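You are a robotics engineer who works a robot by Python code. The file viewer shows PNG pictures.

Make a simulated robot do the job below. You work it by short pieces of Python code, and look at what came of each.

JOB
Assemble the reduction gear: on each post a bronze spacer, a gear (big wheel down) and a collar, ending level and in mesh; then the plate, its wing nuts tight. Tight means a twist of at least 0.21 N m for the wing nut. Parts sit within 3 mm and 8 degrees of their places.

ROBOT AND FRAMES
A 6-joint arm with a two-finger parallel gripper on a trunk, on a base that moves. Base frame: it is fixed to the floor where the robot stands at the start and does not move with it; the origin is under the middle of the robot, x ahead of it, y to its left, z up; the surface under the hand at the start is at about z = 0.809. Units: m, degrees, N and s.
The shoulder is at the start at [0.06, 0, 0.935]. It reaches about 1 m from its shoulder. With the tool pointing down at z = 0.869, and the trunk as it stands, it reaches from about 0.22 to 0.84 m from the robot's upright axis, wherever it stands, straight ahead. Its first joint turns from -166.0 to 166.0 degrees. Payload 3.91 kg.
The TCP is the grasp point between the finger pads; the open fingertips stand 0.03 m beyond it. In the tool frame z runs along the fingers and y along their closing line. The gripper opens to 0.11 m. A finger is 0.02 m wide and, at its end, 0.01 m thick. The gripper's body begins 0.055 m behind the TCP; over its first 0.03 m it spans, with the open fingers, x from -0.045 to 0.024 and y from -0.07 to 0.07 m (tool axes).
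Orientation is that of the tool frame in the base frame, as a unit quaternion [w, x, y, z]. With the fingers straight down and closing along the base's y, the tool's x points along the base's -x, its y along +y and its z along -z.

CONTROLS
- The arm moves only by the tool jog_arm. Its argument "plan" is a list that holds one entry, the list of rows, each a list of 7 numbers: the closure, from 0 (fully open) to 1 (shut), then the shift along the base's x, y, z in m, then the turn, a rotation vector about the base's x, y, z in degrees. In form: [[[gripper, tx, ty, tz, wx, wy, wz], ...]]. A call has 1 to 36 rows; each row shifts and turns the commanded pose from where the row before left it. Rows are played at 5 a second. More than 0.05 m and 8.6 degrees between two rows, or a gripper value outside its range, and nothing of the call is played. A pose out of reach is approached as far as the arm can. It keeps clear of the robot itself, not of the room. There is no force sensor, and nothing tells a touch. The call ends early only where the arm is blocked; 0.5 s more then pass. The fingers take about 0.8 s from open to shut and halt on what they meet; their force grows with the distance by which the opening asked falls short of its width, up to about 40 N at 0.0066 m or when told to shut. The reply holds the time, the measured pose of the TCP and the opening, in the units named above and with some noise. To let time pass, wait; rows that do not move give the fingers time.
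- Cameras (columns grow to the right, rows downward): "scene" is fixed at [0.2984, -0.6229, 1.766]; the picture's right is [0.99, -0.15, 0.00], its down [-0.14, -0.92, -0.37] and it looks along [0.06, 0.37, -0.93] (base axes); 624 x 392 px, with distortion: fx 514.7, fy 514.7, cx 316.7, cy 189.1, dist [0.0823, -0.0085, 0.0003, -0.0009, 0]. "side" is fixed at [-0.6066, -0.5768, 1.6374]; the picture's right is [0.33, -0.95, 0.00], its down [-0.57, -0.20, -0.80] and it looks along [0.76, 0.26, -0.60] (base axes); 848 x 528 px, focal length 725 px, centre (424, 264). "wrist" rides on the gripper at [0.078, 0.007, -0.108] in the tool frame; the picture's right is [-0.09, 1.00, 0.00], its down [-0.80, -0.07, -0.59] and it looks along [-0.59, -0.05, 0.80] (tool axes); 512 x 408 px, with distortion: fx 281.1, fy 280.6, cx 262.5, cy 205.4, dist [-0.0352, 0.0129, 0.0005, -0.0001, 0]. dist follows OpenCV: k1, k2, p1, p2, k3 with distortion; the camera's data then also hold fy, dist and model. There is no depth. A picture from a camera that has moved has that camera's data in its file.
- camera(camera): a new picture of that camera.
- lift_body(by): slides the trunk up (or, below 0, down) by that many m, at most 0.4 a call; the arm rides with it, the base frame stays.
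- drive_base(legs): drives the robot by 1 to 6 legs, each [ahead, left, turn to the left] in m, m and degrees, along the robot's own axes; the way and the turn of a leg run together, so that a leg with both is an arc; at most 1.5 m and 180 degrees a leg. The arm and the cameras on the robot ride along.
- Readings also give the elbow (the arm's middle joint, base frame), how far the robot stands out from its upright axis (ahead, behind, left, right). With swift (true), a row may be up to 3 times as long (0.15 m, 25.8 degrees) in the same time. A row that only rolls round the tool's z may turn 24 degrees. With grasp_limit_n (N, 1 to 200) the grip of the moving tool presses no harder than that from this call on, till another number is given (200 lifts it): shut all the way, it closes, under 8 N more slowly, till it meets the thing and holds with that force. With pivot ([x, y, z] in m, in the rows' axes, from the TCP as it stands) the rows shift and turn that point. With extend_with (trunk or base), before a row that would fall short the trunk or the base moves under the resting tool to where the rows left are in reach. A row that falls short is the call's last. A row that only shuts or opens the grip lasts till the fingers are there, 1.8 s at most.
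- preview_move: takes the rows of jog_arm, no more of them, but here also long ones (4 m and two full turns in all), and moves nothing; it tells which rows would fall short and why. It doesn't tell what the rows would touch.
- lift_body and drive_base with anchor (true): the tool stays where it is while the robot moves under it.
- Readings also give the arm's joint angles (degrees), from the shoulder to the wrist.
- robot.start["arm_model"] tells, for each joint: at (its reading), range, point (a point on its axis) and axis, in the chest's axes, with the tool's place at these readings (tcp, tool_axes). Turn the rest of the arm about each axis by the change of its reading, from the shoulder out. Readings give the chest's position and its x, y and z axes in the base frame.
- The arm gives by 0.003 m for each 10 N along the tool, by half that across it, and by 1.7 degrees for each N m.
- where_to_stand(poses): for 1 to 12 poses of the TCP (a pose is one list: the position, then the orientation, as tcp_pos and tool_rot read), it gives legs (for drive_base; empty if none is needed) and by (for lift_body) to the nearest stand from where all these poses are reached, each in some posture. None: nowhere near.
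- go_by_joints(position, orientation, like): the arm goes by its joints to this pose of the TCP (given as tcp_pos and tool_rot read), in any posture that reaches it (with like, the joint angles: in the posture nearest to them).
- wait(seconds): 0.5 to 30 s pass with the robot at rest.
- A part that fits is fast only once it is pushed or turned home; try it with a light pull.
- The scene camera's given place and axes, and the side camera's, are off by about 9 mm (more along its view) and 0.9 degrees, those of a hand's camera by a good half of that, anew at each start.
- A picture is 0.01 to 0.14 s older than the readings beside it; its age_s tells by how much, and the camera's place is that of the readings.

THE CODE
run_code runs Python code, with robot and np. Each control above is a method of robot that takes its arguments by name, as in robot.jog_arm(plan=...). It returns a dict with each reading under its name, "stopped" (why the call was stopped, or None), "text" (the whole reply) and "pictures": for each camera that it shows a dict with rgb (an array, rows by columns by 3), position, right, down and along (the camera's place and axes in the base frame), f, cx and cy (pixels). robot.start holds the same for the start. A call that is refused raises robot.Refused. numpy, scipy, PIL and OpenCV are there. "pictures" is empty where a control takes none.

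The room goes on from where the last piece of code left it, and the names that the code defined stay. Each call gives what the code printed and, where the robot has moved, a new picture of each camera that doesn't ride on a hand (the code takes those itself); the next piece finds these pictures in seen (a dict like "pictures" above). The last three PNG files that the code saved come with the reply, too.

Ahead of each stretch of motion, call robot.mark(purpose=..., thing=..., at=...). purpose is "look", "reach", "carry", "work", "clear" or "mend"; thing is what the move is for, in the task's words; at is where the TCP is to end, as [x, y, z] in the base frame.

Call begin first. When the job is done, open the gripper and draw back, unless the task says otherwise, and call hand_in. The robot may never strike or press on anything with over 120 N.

Request:
begin()

```text
The code runs in /workdir/runs/start0.
time: 0.0
tcp_pos: [0.2985, -0.3196, 1.1606]
tool_rot: [0.0, 0.001, 1.0, 0.001]
width: 0.1099
joint angles: [43.9, 10.7, 0.0, 71.5, 0.0, 97.8, -43.9]
elbow: [0.083, -0.0217, 1.3661]
trunk travel left (down, up): [-0.35, 0.19]
robot x, y, heading: [-0.0011, -0.0005, 0.0]
stands out: [0.394, 0.28, 0.28, 0.391]
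chest position: [-0.0008, -0.0014, 0.9339]
chest axes: [[1.0, 0.0, -0.0001], [0.0, 1.0, 0.0008], [0.0001, -0.0008, 1.0]]
at 0 s; pictures: scene, side
```

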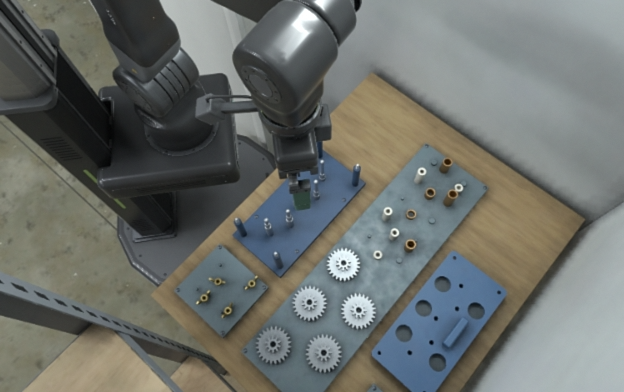

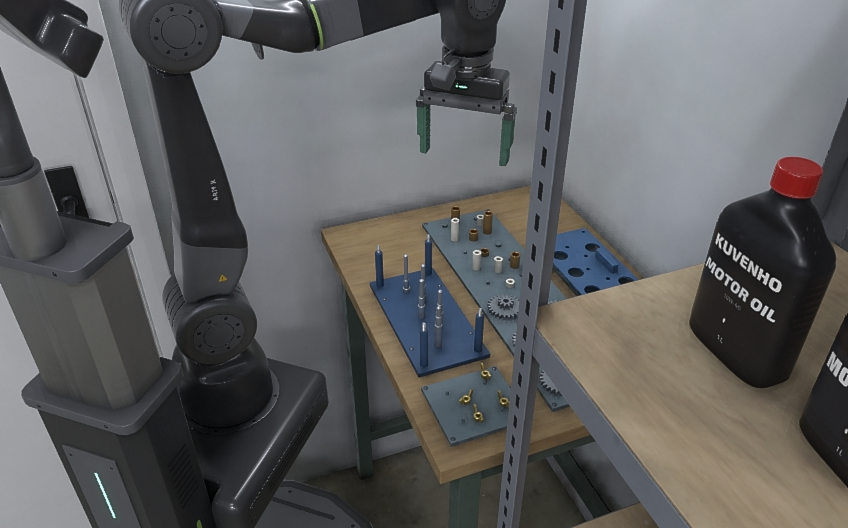

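```python
import cv2, json
from PIL import Image
print(robot.start.keys())
print(robot.start['text'])
print(robot.start['arm_model'])
for k,p in robot.start['pictures'].items():
    print(k,{a:(b if a!='rgb' else b.shape) for a,b in p.items()})
r=robot.camera(camera='wrist'); print(r['text'])
w0=r['pictures']['wrist']
print({a:(b if a!='rgb' else b.shape) for a,b in w0.items()})
def up(img,f,box=None):
    if box: img=img[box[1]:box[3],box[0]:box[2]]
    return cv2.resize(img,None,fx=f,fy=f,interpolation=cv2.INTER_CUBIC)
def save(n,img): Image.fromarray(img).save(n)
save('w0.png',up(w0['rgb'],2.5))
sc=robot.start['pictures']['scene']; sd=robot.start['pictures']['side']
save('sc.png',up(sc['rgb'],4,(160,120,530,392)))
save('sd.png',up(sd['rgb'],4,(340,180,660,470)))
```

```text
dict_keys(['stopped', 'text', 'time', 'tcp_pos', 'tool_rot', 'width', 'joint angles', 'elbow', 'trunk travel left (down, up)', 'robot x, y, heading', 'stands out', 'chest position', 'chest axes', 'pictures', 'arm_model'])
time: 0.0
tcp_pos: [0.2985, -0.3196, 1.1606]
tool_rot: [0.0, 0.001, 1.0, 0.001]
width: 0.1099
joint angles: [43.9, 10.7, 0.0, 71.5, 0.0, 97.8, -43.9]
elbow: [0.083, -0.0217, 1.3661]
trunk travel left (down, up): [-0.35, 0.19]
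robot x, y, heading: [-0.0011, -0.0005, 0.0]
stands out: [0.394, 0.28, 0.28, 0.391]
chest position: [-0.0008, -0.0014, 0.9339]
chest axes: [[1.0, 0.0, -0.0001], [0.0, 1.0, 0.0008], [0.0001, -0.0008, 1.0]]
{'at': [43.94, 10.7, 0.0, 71.52, 0.0, 97.79, -43.95], 'range': [[-164.0, 164.0], [-84.0, 118.0], [0.0, 0.0], [2.0, 152.0], [-164.0, 164.0], [-115.0, 115.0], [-172.0, 172.0]], 'point': [[0.0599, 0.0006, -0.1799], [0.0599, 0.0007, 0.0001], [0.0771, -0.0158, 0.1269], [0.0819, -0.0202, 0.432], [0.169, -0.1042, 0.3981], [0.2984, -0.3193, 0.4315], [0.2984, -0.3194, 0.3615]], 'axis': [[0.0001, -0.0008, -1.0], [0.6939, 0.72, -0.0004], [0.0, 0.0, 0.0], [0.6939, 0.72, -0.0004], [0.7134, -0.6874, 0.1361], [0.694, 0.72, -0.0005], [0.0, -0.0007, -1.0]], 'slides': [False, False, False, False, False, False, False], 'tcp': [0.2984, -0.3195, 0.2265], 'tool_axes': [[-1.0, -0.0001, 0.0], [-0.0001, 1.0, -0.0007], [0.0, -0.0007, -1.0]]}
scene {'position': array([ 0.2984, -0.6229,  1.766 ]), 'right': array([ 0.988 , -0.1547,  0.    ]), 'down': array([-0.1437, -0.9178, -0.3701]), 'along': array([ 0.0572,  0.3656, -0.929 ]), 'f': 514.7, 'cx': 316.7, 'cy': 189.1, 'fy': 514.7, 'dist': array([ 0.0823, -0.0085,  0.0003, -0.0009,  0.    ]), 'model': 'radial', 'age_s': 0.109, 'rgb': (392, 624, 3)}
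wrist {'position': array([ 0.2218, -0.3143,  1.2699]), 'right': array([8.770e-02, 9.961e-01, 4.000e-04]), 'down': array([ 0.8017, -0.0709,  0.5934]), 'along': array([ 0.5912, -0.0517, -0.8049]), 'f': 281.1, 'cx': 262.5, 'cy': 205.4, 'fy': 280.6, 'dist': array([-0.0352,  0.0129,  0.0005, -0.0001,  0.    ]), 'model': 'radial', 'age_s': 0.024, 'rgb': (408, 512, 3)}
side {'position': array([-0.6066, -0.5768,  1.6374]), 'right': array([ 0.3251, -0.9457,  0.    ]), 'down': array([-0.5675, -0.1951, -0.8   ]), 'along': array([ 0.7565,  0.2601, -0.6001]), 'f': 725.3, 'cx': 424.0, 'cy': 264.0, 'age_s': 0.055, 'rgb': (528, 848, 3)}
taken
{'position': array([ 0.2218, -0.3143,  1.2699]), 'right': array([8.770e-02, 9.961e-01, 4.000e-04]), 'down': array([ 0.8017, -0.0709,  0.5934]), 'along': array([ 0.5912, -0.0517, -0.8049]), 'f': 281.1, 'cx': 262.5, 'cy': 205.4, 'fy': 280.6, 'dist': array([-0.0352,  0.0129,  0.0005, -0.0001,  0.    ]), 'model': 'radial', 'age_s': 0.024, 'rgb': (408, 512, 3)}
at 0 s; pictures: w0.png, sc.png, sd.png
```

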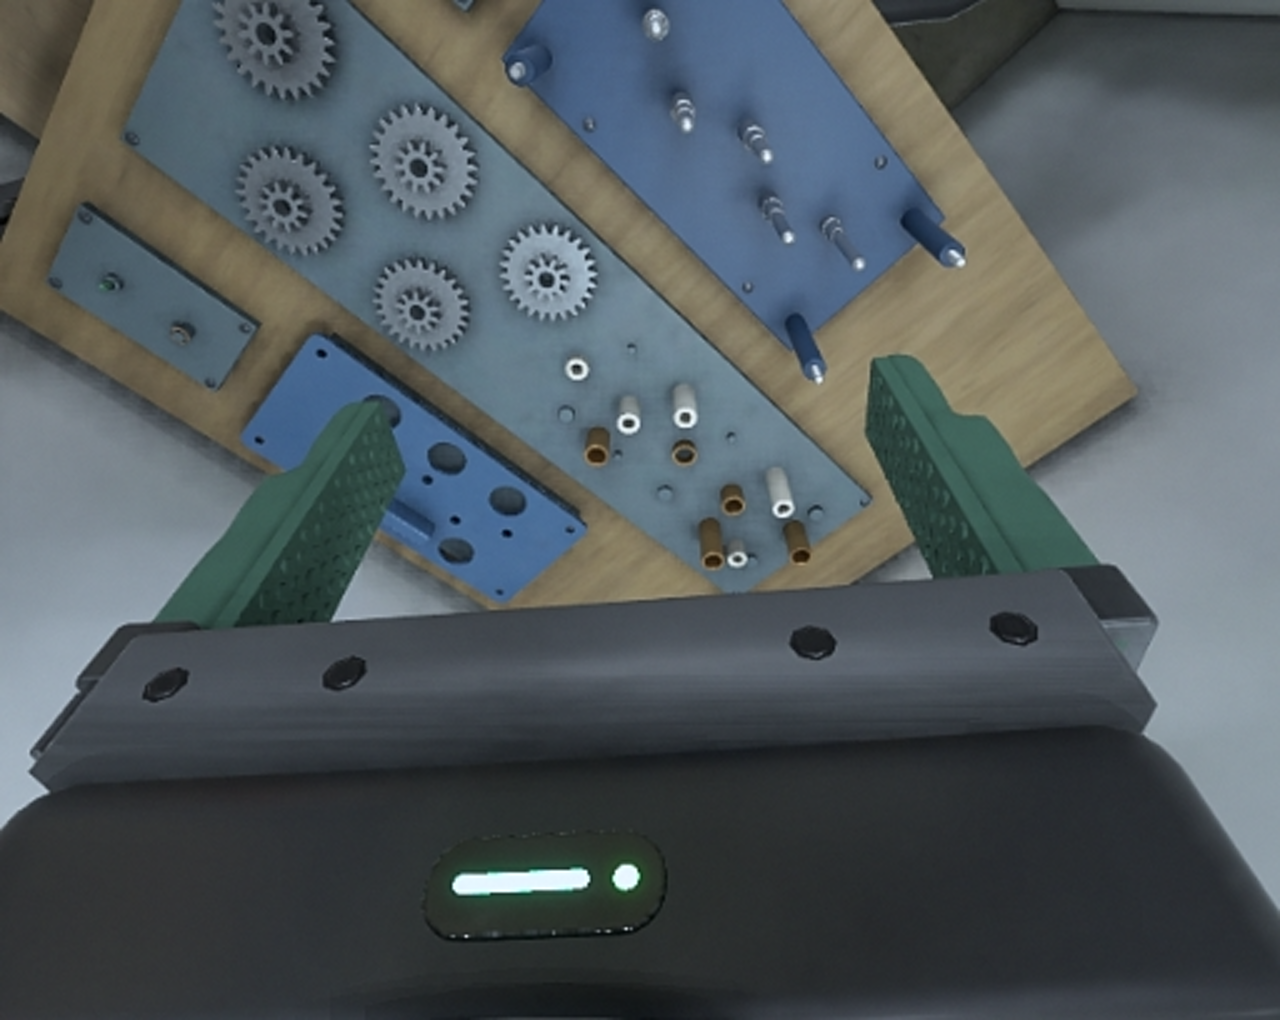

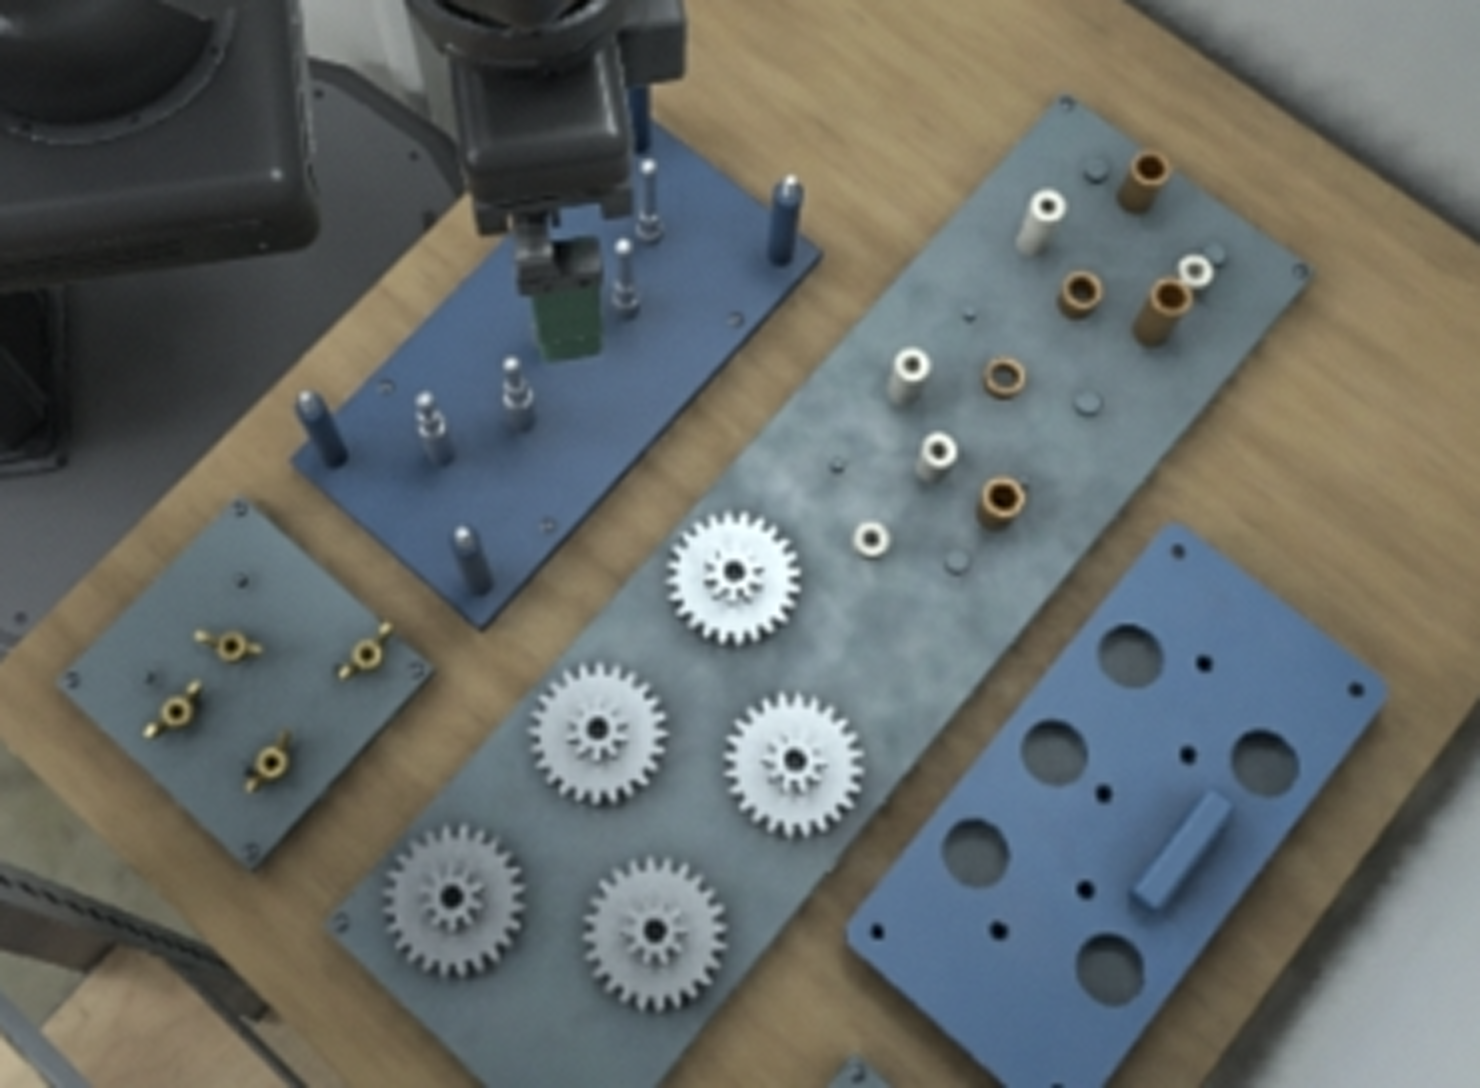

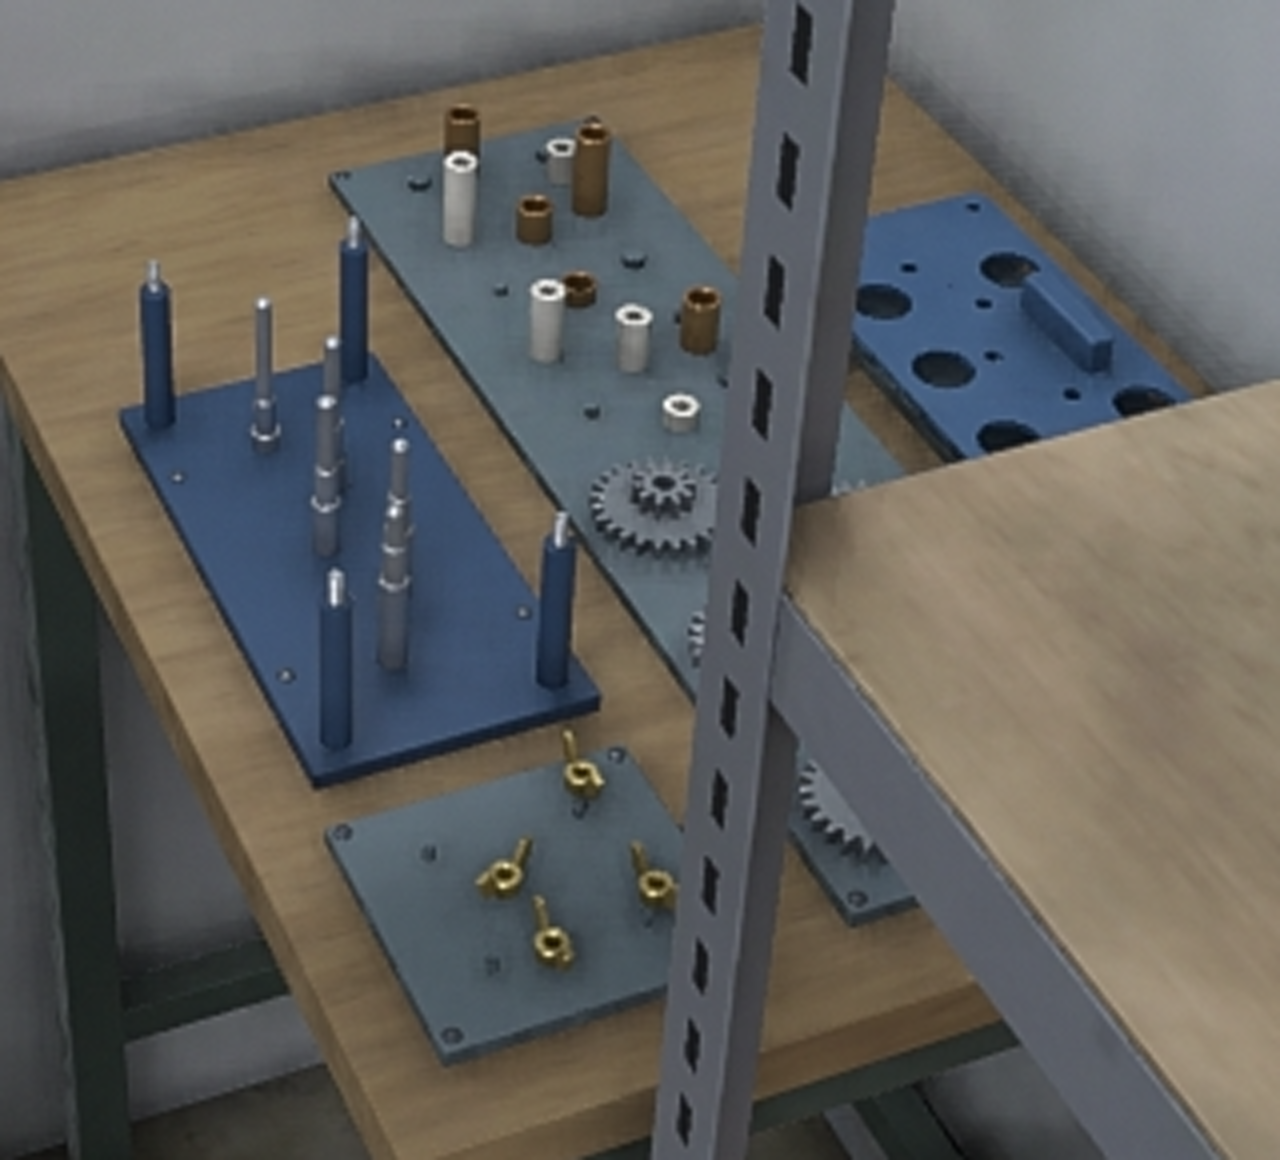

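```python
import time
def snap(cam,n=6):
    acc=None; ps=[]; 
    for i in range(n):
        r=robot.camera(camera=cam); p=r['pictures'][cam]
        acc=p['rgb'].astype(float) if acc is None else acc+p['rgb']
        ps.append(p)
    q=dict(ps[-1]); q['rgb']=np.clip(acc/n+.5,0,255).astype(np.uint8); q['f32']=acc/n
    for k in ['position','right','down','along']: q[k]=np.mean([np.array(p[k]) for p in ps],0)
    q['r']={k:v for k,v in r.items() if k!='pictures'}
    return q
t=time.time()
S0=snap('scene',10); D0=snap('side',10); W0=snap('wrist',10)
print(time.time()-t, S0['r'])
print(W0['position'],W0['along'])
def upl(img,f,box=None):
    if box: img=img[box[1]:box[3],box[0]:box[2]]
    return cv2.resize(img,None,fx=f,fy=f,interpolation=cv2.INTER_LANCZOS4)
save('a.png',upl(D0['rgb'],9,(365,225,495,380)))
save('b.png',upl(W0['rgb'],7,(195,0,395,160)))
save('c.png',upl(D0['rgb'],10,(430,195,540,300)))
```

```text
16.970443725585938 {'stopped': None, 'text': 'taken', 'taken': ''}
[ 0.2218 -0.3143  1.2699] [ 0.5912 -0.0517 -0.8049]
at 0 s; pictures: a.png, b.png, c.png
```

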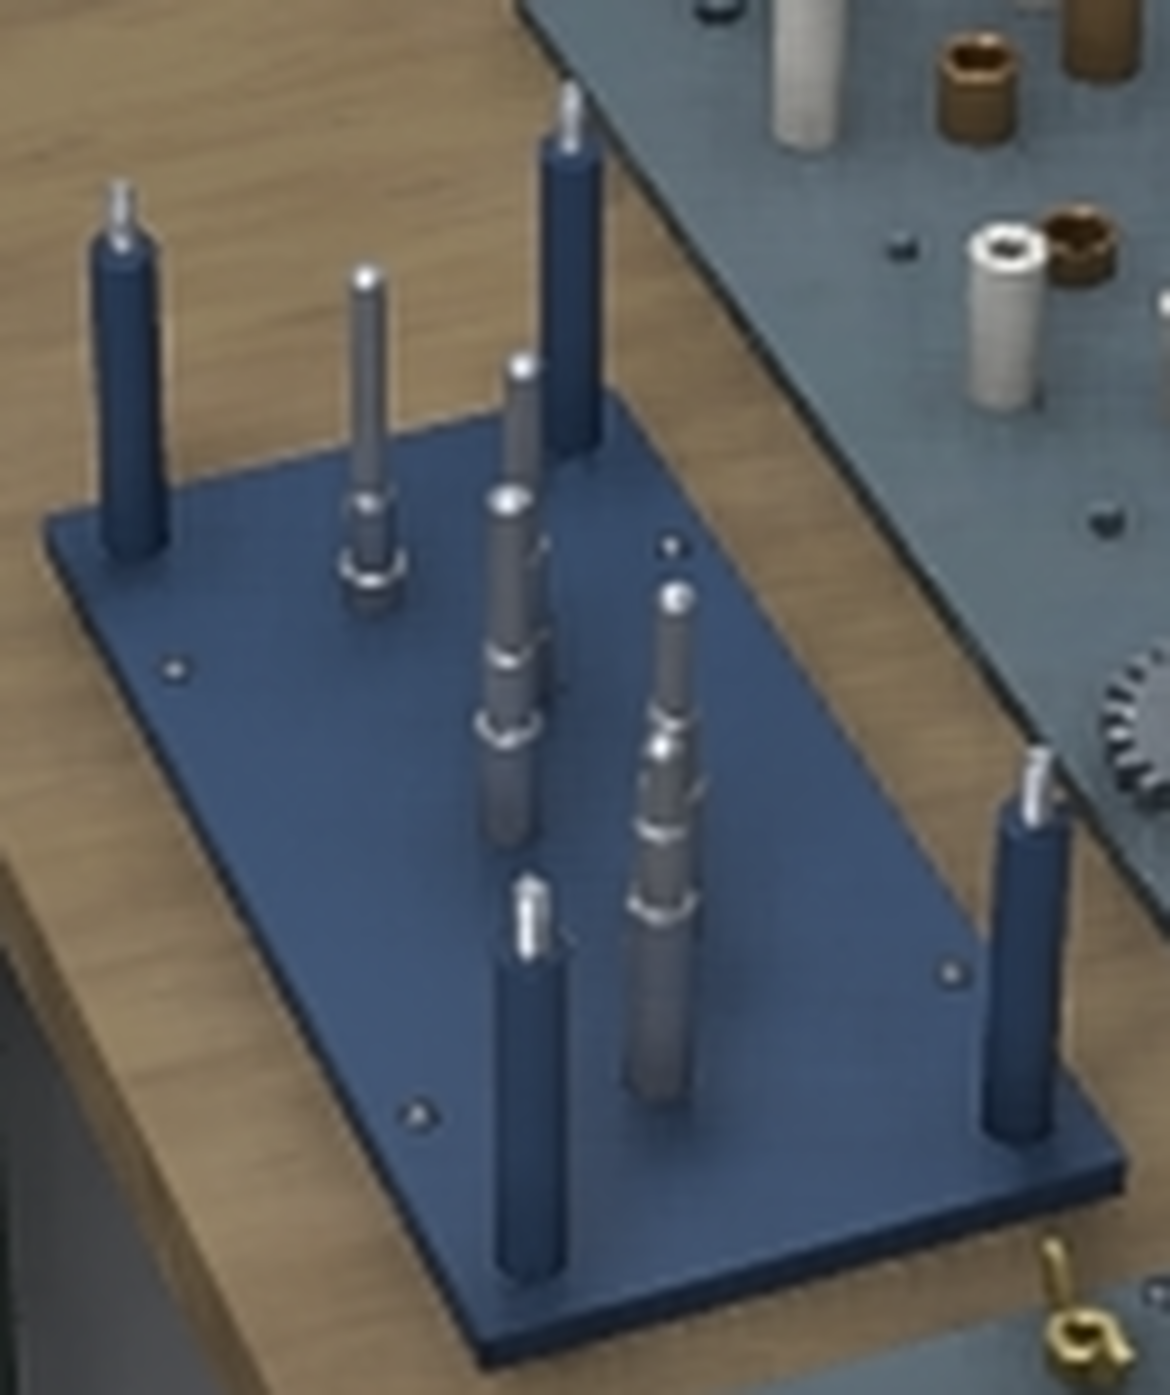

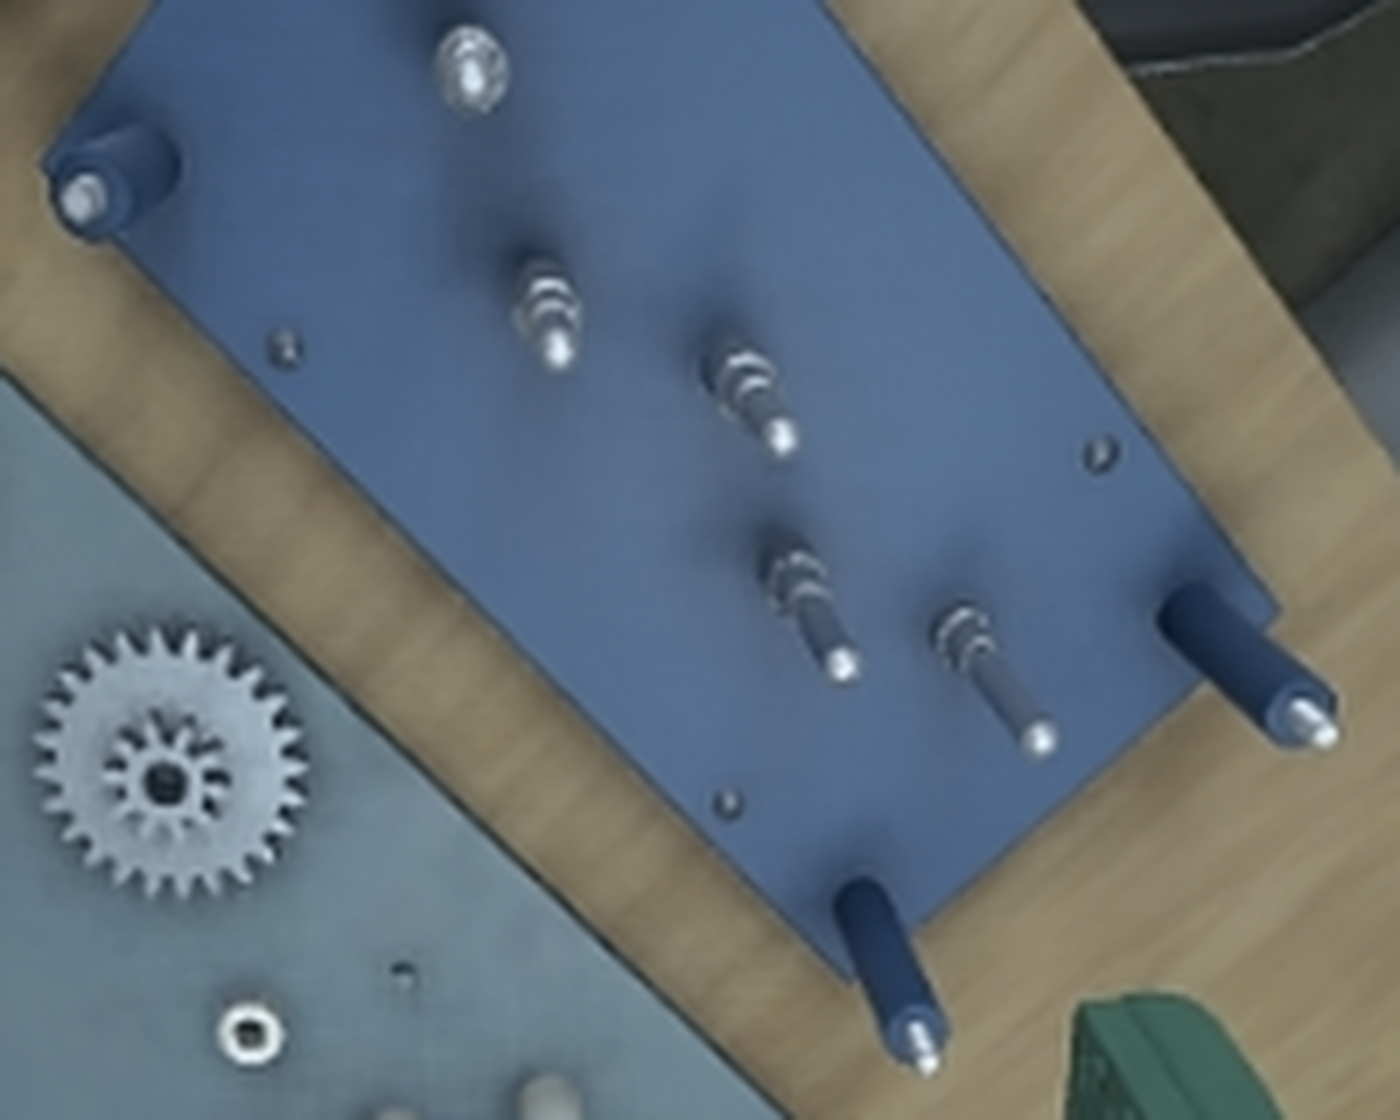

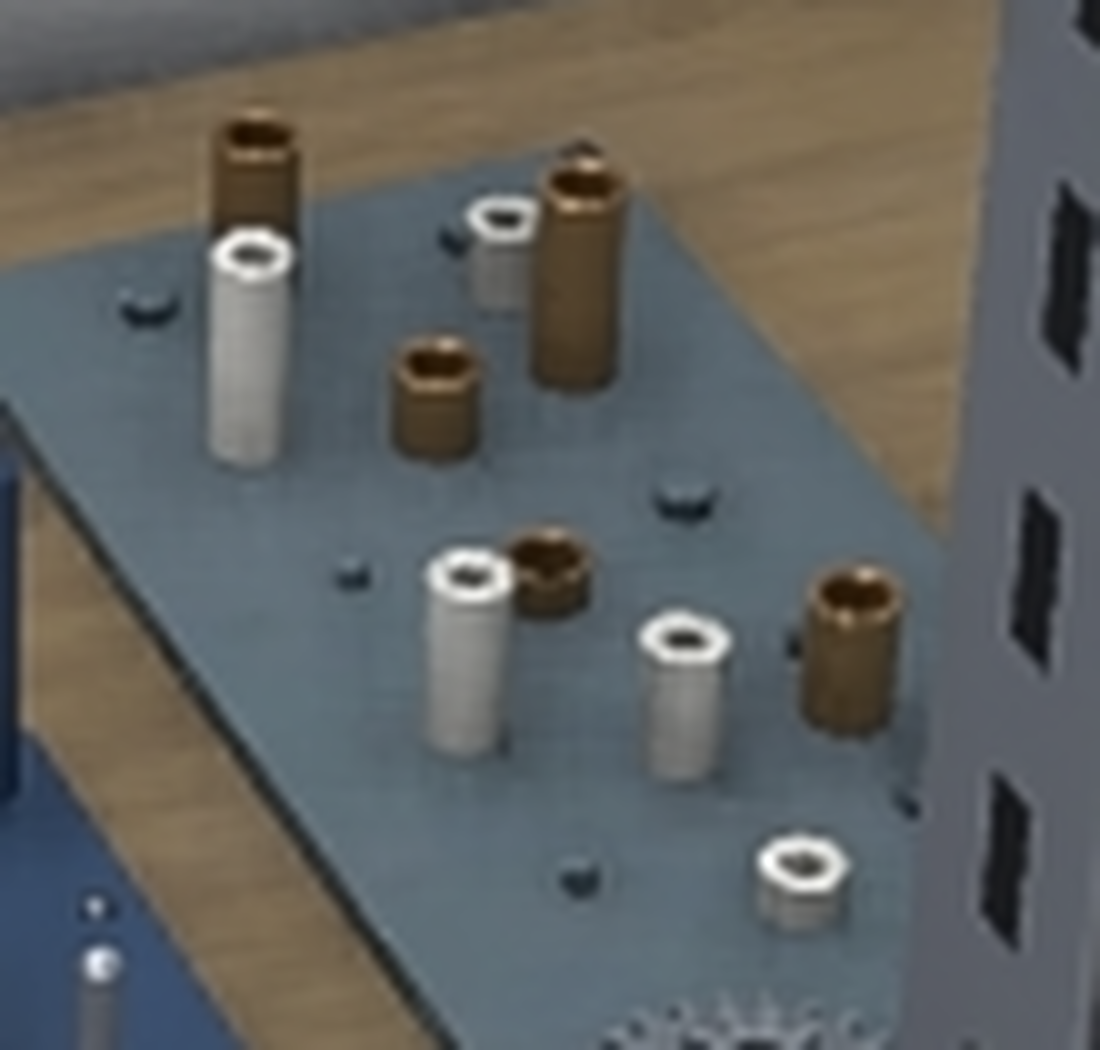

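```python
from scipy.spatial.transform import Rotation as Rot
from scipy.optimize import least_squares
np.set_printoptions(precision=4,suppress=True,linewidth=160)
def camR(p):
    M=np.array([p['right'],p['down'],p['along']],float).T
    U,_,Vt=np.linalg.svd(M); return U@Vt   # cam->world
def mkcam(p):
    return dict(R=camR(p),t=np.array(p['position'],float),fx=p['f'],fy=p.get('fy',p['f']),cx=p['cx'],cy=p['cy'],dist=np.array(p.get('dist',np.zeros(5)),float))
def proj(c,X):
    X=np.asarray(X,float); Y=(X-c['t'])@c['R']
    x=Y[...,0]/Y[...,2]; y=Y[...,1]/Y[...,2]; k1,k2,p1,p2,k3=c['dist']; r2=x*x+y*y
    s=1+k1*r2+k2*r2*r2+k3*r2**3
    xd=x*s+2*p1*x*y+p2*(r2+2*x*x); yd=y*s+p1*(r2+2*y*y)+2*p2*x*y
    return np.stack([c['fx']*xd+c['cx']-.5,c['fy']*yd+c['cy']-.5],-1)
def ray(c,uv):
    uv=np.asarray(uv,float); xd=(uv[...,0]+.5-c['cx'])/c['fx']; yd=(uv[...,1]+.5-c['cy'])/c['fy']
    x,y=xd.copy(),yd.copy(); k1,k2,p1,p2,k3=c['dist']
    for i in range(15):
        r2=x*x+y*y; s=1+k1*r2+k2*r2*r2+k3*r2**3
        x,y=(xd-2*p1*x*y-p2*(r2+2*x*x))/s,(yd-p1*(r2+2*y*y)-2*p2*x*y)/s
    d=np.stack([x,y,np.ones_like(x)],-1)@c['R'].T
    return d/np.linalg.norm(d,axis=-1,keepdims=True)
def onz(c,uv,z):
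    d=ray(c,uv); s=(z-c['t'][2])/d[...,2]; return c['t']+d*s[...,None]
def pert(c,x):
    q=dict(c); q['t']=c['t']+c['R']@x[:3]; q['R']=c['R']@Rot.from_rotvec(x[3:6]).as_matrix(); return q
def un(d,f,o): return {k:(np.array(v)+.5)/f-.5+np.array(o) for k,v in d.items()}
oS=un(dict(P1=(648,167),P2=(624,246),P4=(512,366),P5=(425,401),B=(791,183),C=(463,535),D=(306,399),bsB=(735,320),bsC=(547,525),bsD=(386,387),
 ts1=(1066,103),ts2=(1300,271),ts3=(340,922),ca=(1047,206),cb=(1195,271),cc=(912,364),cd=(938,451),ce=(871,539),
 sa=(1150,168),sb=(1171,297),sc=(1081,291),sd=(1004,377),se=(1003,495),g1=(734,571),g2=(597,729),g3=(795,760),g4=(451,897),g5=(654,931),
 hA=(1178,551),hB=(1356,690),hD=(877,931),h1=(1204,663),h2=(1187,754),h3=(1103,793),h4=(1085,889),h5=(999,930),
 n1=(231,647),n2=(367,654),n3=(176,712),n4=(271,762),ns1=(240,508),ns2=(417,671),ns3=(72,680)),4,(160,120))
oW=un(dict(P5=(655,25),P4=(687,125),P3=(767,156),P2=(789,237),P1=(859,264),C=(517,71),A=(960,261),B=(819,379),bsC=(589,124),bsA=(881,162),bsB=(748,287),
 ts1=(865,501),ce=(576,369),cd=(628,422),cc=(685,417),ca=(783,508),cb=(737,558),se=(596,456),sd=(684,454),sc=(733,505),sb=(712,559),sa=(800,555),
 g1=(547,279),g2=(418,167),g3=(417,312),g4=(266,34),g5=(283,207),hD=(321,353),hA=(570,529),hB=(499,592),h3=(427,479),h2=(455,520),h1=(507,533)),2.5,(0,0))
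oD=un(dict(P1=(263,302),P2=(331,342),P3=(326,402),P4=(400,445),P5=(394,511),A=(153,266),B=(353,220),C=(562,516),D=(336,574),
 bsA=(178,477),bsB=(398,423),bsC=(523,612),bsD=(286,675),ca=(461,161),cb=(561,147),cc=(547,290),cd=(633,316),ce=(681,405),
 sa=(462,113),sb=(593,132),sc=(535,204),sd=(579,282),se=(701,296),g1=(664,483),n2=(581,775),n1=(505,874),n4=(656,883),n3=(552,942),
 ns1=(342,832),ns2=(617,755),ns3=(452,1035),ts1=(343,177),ts3=(856,898),hB=(973,206),h1=(908,267)),4,(340,180))
cS0,cD0,cW0=mkcam(S0),mkcam(D0),mkcam(W0)
obs=[(cS0,oS),(cD0,oD),(cW0,oW)]
names=sorted({k for c,o in obs for k in o if sum(k in o2 for _,o2 in obs)>=2})
def tri(lst):
    A=np.zeros((3,3));b=np.zeros(3)
    for c,uv in lst:
        d=ray(c,uv); M=np.eye(3)-np.outer(d,d); A+=M; b+=M@c['t']
    return np.linalg.solve(A,b)
X0=np.array([tri([(c,o[k]) for c,o in obs if k in o]) for k in names])
sig=np.array([[.005,.005,.008,.009,.009,.009]]*2+[[.003,.003,.004,.005,.005,.005]])
def res(x):
    r=[(x[:18].reshape(3,6)/sig).ravel()]; X=x[18:].reshape(-1,3)
    for i,(c,o) in enumerate(obs):
        cc=pert(c,x[6*i:6*i+6]); idx=[j for j,k in enumerate(names) if k in o]
        r.append(((proj(cc,X[idx])-np.array([o[names[j]] for j in idx]))/.3).ravel())
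    z=lambda ks:np.array([X[names.index(k),2] for k in ks])
    for ks in [['g1','g2','g3','g4','g5'],['A','B','C','D'],['bsA','bsB','bsC','bsD'],['hA','hB','hD','h1','h2','h3'],['ts1','ts3','ns1','ns2','ns3']]:
        r.append((z(ks)-z(ks).mean())/.0003)
    return np.concatenate(r)
s=least_squares(res,np.r_[np.zeros(18),X0.ravel()],loss='soft_l1')
print(s.cost,s.x[:18].reshape(3,6))
PT=dict(zip(names,s.x[18:].reshape(-1,3)))
cS,cD,cW=[pert(obs[i][0],s.x[6*i:6*i+6]) for i in range(3)]
for k in names: print(k,PT[k],[np.round(proj(c,PT[k])-o[k],1) for c,o in [(cS,oS),(cD,oD),(cW,oW)] if k in o])
save('a.png',upl(D0['rgb'],12,(440,355,520,435)))
save('b.png',upl(S0['rgb'],12,(175,245,270,340)))
```

```text
23.174848288078547 [[-0.0022 -0.0017  0.0035  0.0065 -0.0194 -0.0022]
 [ 0.0029  0.0077 -0.0004  0.0078 -0.0022  0.0006]
 [ 0.0004  0.0022 -0.0007 -0.009  -0.0004  0.0099]]
A [ 0.3529 -0.1619  0.8968] [array([-0. , -0.1]), array([-0., -0.])]
B [ 0.4153 -0.2342  0.8969] [array([ 0. , -0.5]), array([0.2, 0.1]), array([-0.1, -0. ])]
C [ 0.2457 -0.3779  0.8968] [array([-0.1, -0.1]), array([-0.3,  0.1]), array([-0.3,  0.2])]
D [ 0.1842 -0.3057  0.8969] [array([ 0. , -0.2]), array([0.1, 0.1])]
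P1 [ 0.3517 -0.2139  0.8902] [array([ 0.1, -0. ]), array([-0. , -0.1]), array([-0. , -0.1])]
P2 [ 0.3344 -0.2515  0.8894] [array([-0.1,  0. ]), array([0.1, 0. ]), array([0.1, 0.1])]
P3 [ 0.2938 -0.2631  0.8896] [array([-0.1, -0. ]), array([-0.1,  0. ])]
P4 [ 0.2763 -0.3016  0.8897] [array([ 0. , -0.2]), array([0.1, 0.1]), array([-0., -0.])]
P5 [ 0.2345 -0.3129  0.8907] [array([-0.7,  0.1]), array([0.2, 0. ]), array([0.2, 0.1])]
bsA [ 0.318 -0.184  0.81 ] [array([-0.2, -0.2]), array([-0.2, -0. ])]
bsB [ 0.387  -0.2655  0.81  ] [array([ 0.2, -0.1]), array([ 0. , -0.1]), array([-0.1, -0.3])]
bsC [ 0.2811 -0.3556  0.8101] [array([0.2, 0.2]), array([ 0.1, -0. ]), array([ 0.2, -0.1])]
bsD [ 0.2121 -0.2741  0.81  ] [array([ 0. , -0.1]), array([0.1, 0.1])]
ca [ 0.5396 -0.2475  0.8552] [array([0., 0.]), array([-0.1, -0. ]), array([-0., -0.])]
cb [ 0.6097 -0.2805  0.8272] [array([-0.1, -0.1]), array([0.1, 0.1]), array([0. , 0.1])]
cc [ 0.4617 -0.3138  0.8455] [array([-0. ,  0.2]), array([ 0.1, -0.1]), array([ 0.2, -0. ])]
cd [ 0.4669 -0.3544  0.8363] [array([-0. , -0.1]), array([0.1, 0. ]), array([0.1, 0. ])]
ce [ 0.4306 -0.3871  0.819 ] [array([0.1, 0. ]), array([ 0. , -0.1]), array([ 0.1, -0.1])]
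g1 [ 0.3639 -0.3945  0.8267] [array([-0. ,  0.1]), array([-0.3, -0.1]), array([-0.2,  0.1])]
g2 [ 0.2911 -0.4566  0.8267] [array([0. , 0.1]), array([ 0.1, -0. ])]
g3 [ 0.3765 -0.4829  0.8267] [array([-0.,  0.]), array([0., 0.])]
g4 [ 0.219  -0.518   0.8267] [array([0.3, 0. ]), array([ 0. , -0.2])]
g5 [ 0.304  -0.5445  0.8267] [array([ 0.2, -0.2]), array([-0.2, -0.1])]
h1 [ 0.5669 -0.4663  0.8234] [array([-0.,  0.]), array([-0. , -0.1]), array([-0.,  0.])]
h2 [ 0.5492 -0.5046  0.8235] [array([0. , 0.1]), array([ 0.1, -0.1])]
h3 [ 0.5085 -0.5158  0.8234] [array([-0.1,  0.1]), array([0.1, 0.1])]
hA [ 0.5682 -0.4144  0.8234] [array([-0.1,  0. ]), array([0. , 0.2])]
hB [ 0.6302 -0.4876  0.8235] [array([0.1, 0.1]), array([-0. , -0.1]), array([ 0.1, -0.2])]
hD [ 0.399  -0.5584  0.8235] [array([ 0., -0.]), array([-0., -0.])]
n1 [ 0.1294 -0.3919  0.8169] [array([-0. , -0.1]), array([0., 0.])]
n2 [ 0.1909 -0.4048  0.8153] [array([0. , 0.1]), array([-0.1, -0. ])]
n3 [ 0.1027 -0.4177  0.8168] [array([-0., -0.]), array([0., 0.])]
n4 [ 0.1437 -0.4468  0.8167] [array([0., 0.]), array([-0., -0.])]
ns1 [ 0.1369 -0.3242  0.8093] [array([-0., -0.]), array([ 0., -0.])]
ns2 [ 0.2122 -0.4144  0.8093] [array([-0.1, -0.1]), array([ 0.1, -0. ])]
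ns3 [ 0.055  -0.3941  0.8094] [array([ 0.1, -0. ]), array([-0. ,  0.1])]
sa [ 0.5952 -0.2316  0.8463] [array([-0.1, -0. ]), array([0.1, 0.2]), array([0.1, 0.2])]
sb [ 0.586  -0.302   0.8548] [array([-0.1,  0.1]), array([-0. ,  0.2]), array([0.1, 0.6])]
sc [ 0.553  -0.2826  0.8287] [array([ 0. , -0.3]), array([0. , 0.1]), array([-0.2,  0. ])]
sd [ 0.5089 -0.3175  0.8187] [array([-0.1, -0.1]), array([-0.1,  0.1]), array([-0.1,  0.2])]
se [ 0.4918 -0.3806  0.8374] [array([0. , 0.3]), array([ 0. , -0.2]), array([ 0.2, -0.1])]
ts1 [ 0.574  -0.1737  0.8093] [array([-0. ,  0.1]), array([-0.4, -0.3]), array([-0.2, -0. ])]
ts3 [ 0.1675 -0.5189  0.8093] [array([0., 0.]), array([-0.,  0.])]
at 0 s; pictures: a.png, b.png
```

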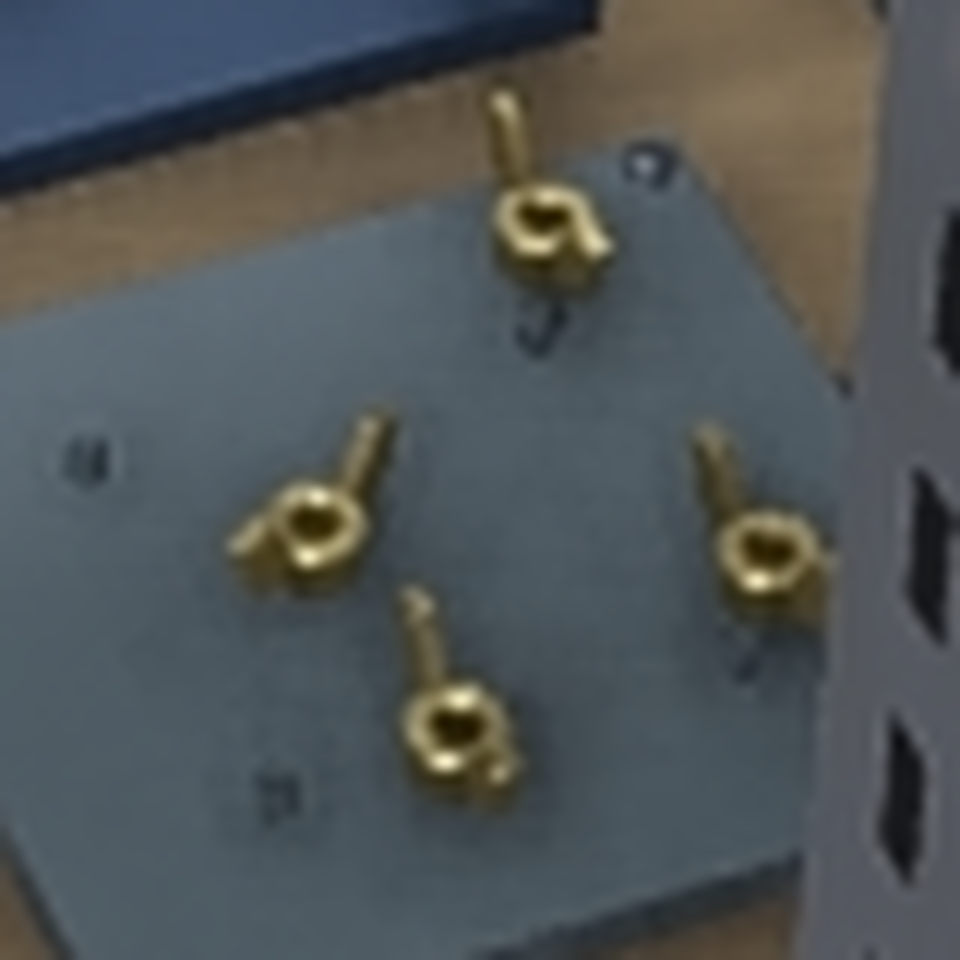

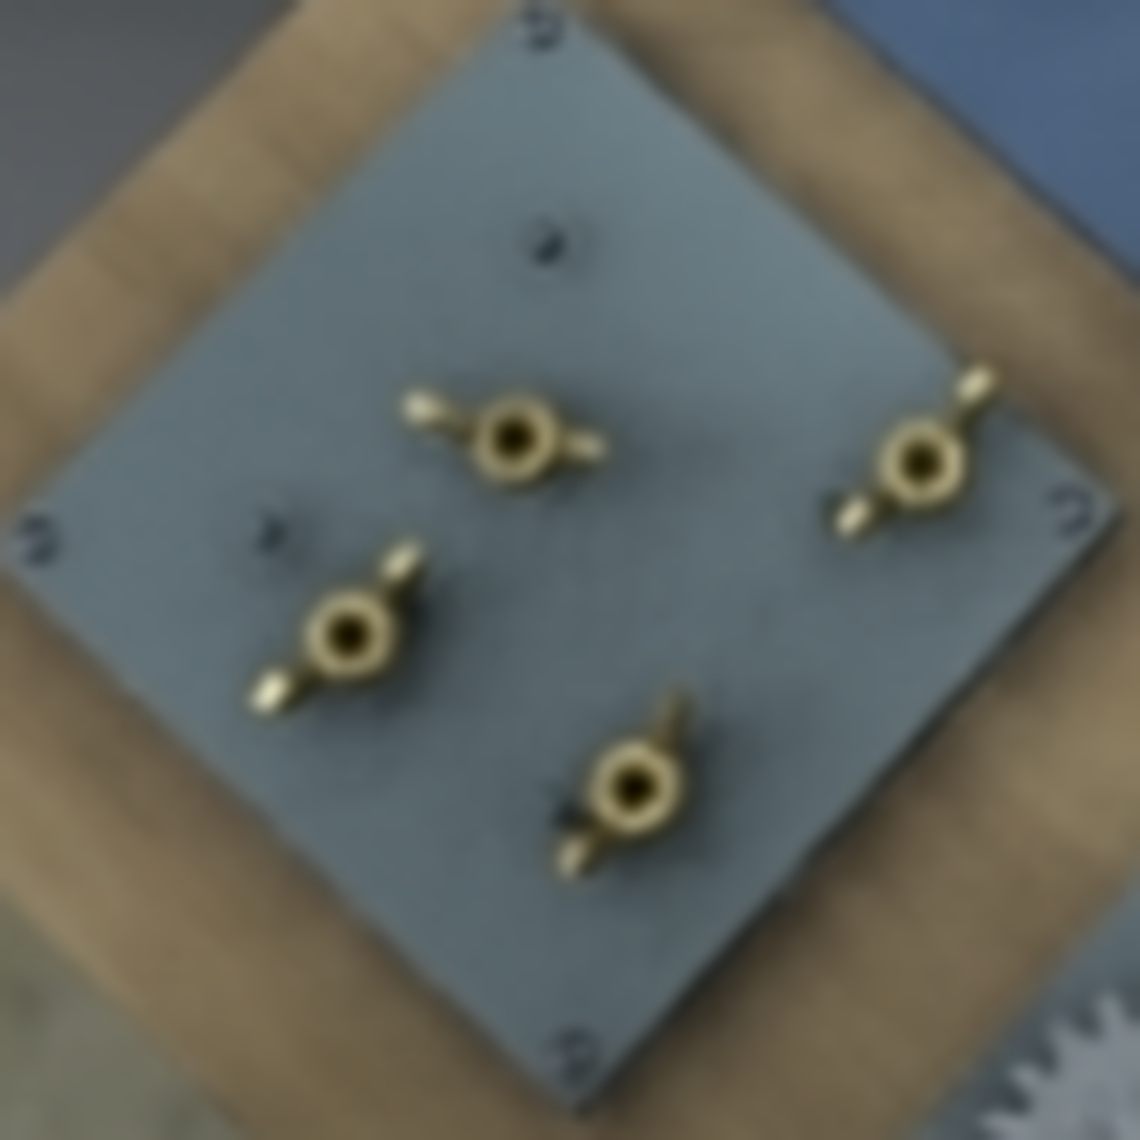

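```python
save('a.png',upl(D0['rgb'],7,(400,0,540,175)))
save('b.png',upl(S0['rgb'],4,(0,230,330,392)))
save('c.png',upl(W0['rgb'],4,(40,120,470,280)))
# upright: vertical planes from two cameras
def az(c,uv):
    d=ray(c,uv); return c['t'][:2],d[:2]/np.linalg.norm(d[:2])
for us,ud in [((20,283),(575,100)),((100,320),(540,100)),((100,335),(555,200))]:
    p1,d1=az(cS,us); p2,d2=az(cD,ud)
    t=np.linalg.solve(np.c_[d1,-d2],p2-p1); print(p1+t[0]*d1)
for uv in [(152,294),(374,72),(585,219),(240,385)]: print('table',onz(cS,uv,0.803))
print(onz(cD,(538,312),1.2),onz(cD,(538,312),1.25))
```

```text
[ 0.0797 -0.5019]
[ 0.0169 -0.4775]
[ 0.0271 -0.501 ]
table [ 0.0065 -0.3932  0.803 ]
table [0.5032 0.0233 0.803 ]
table [ 0.836  -0.3717  0.803 ]
table [ 0.1538 -0.5736  0.803 ]
[-0.0948 -0.5135  1.2   ] [-0.1545 -0.5213  1.25  ]
at 0 s; pictures: a.png, b.png, c.png
```

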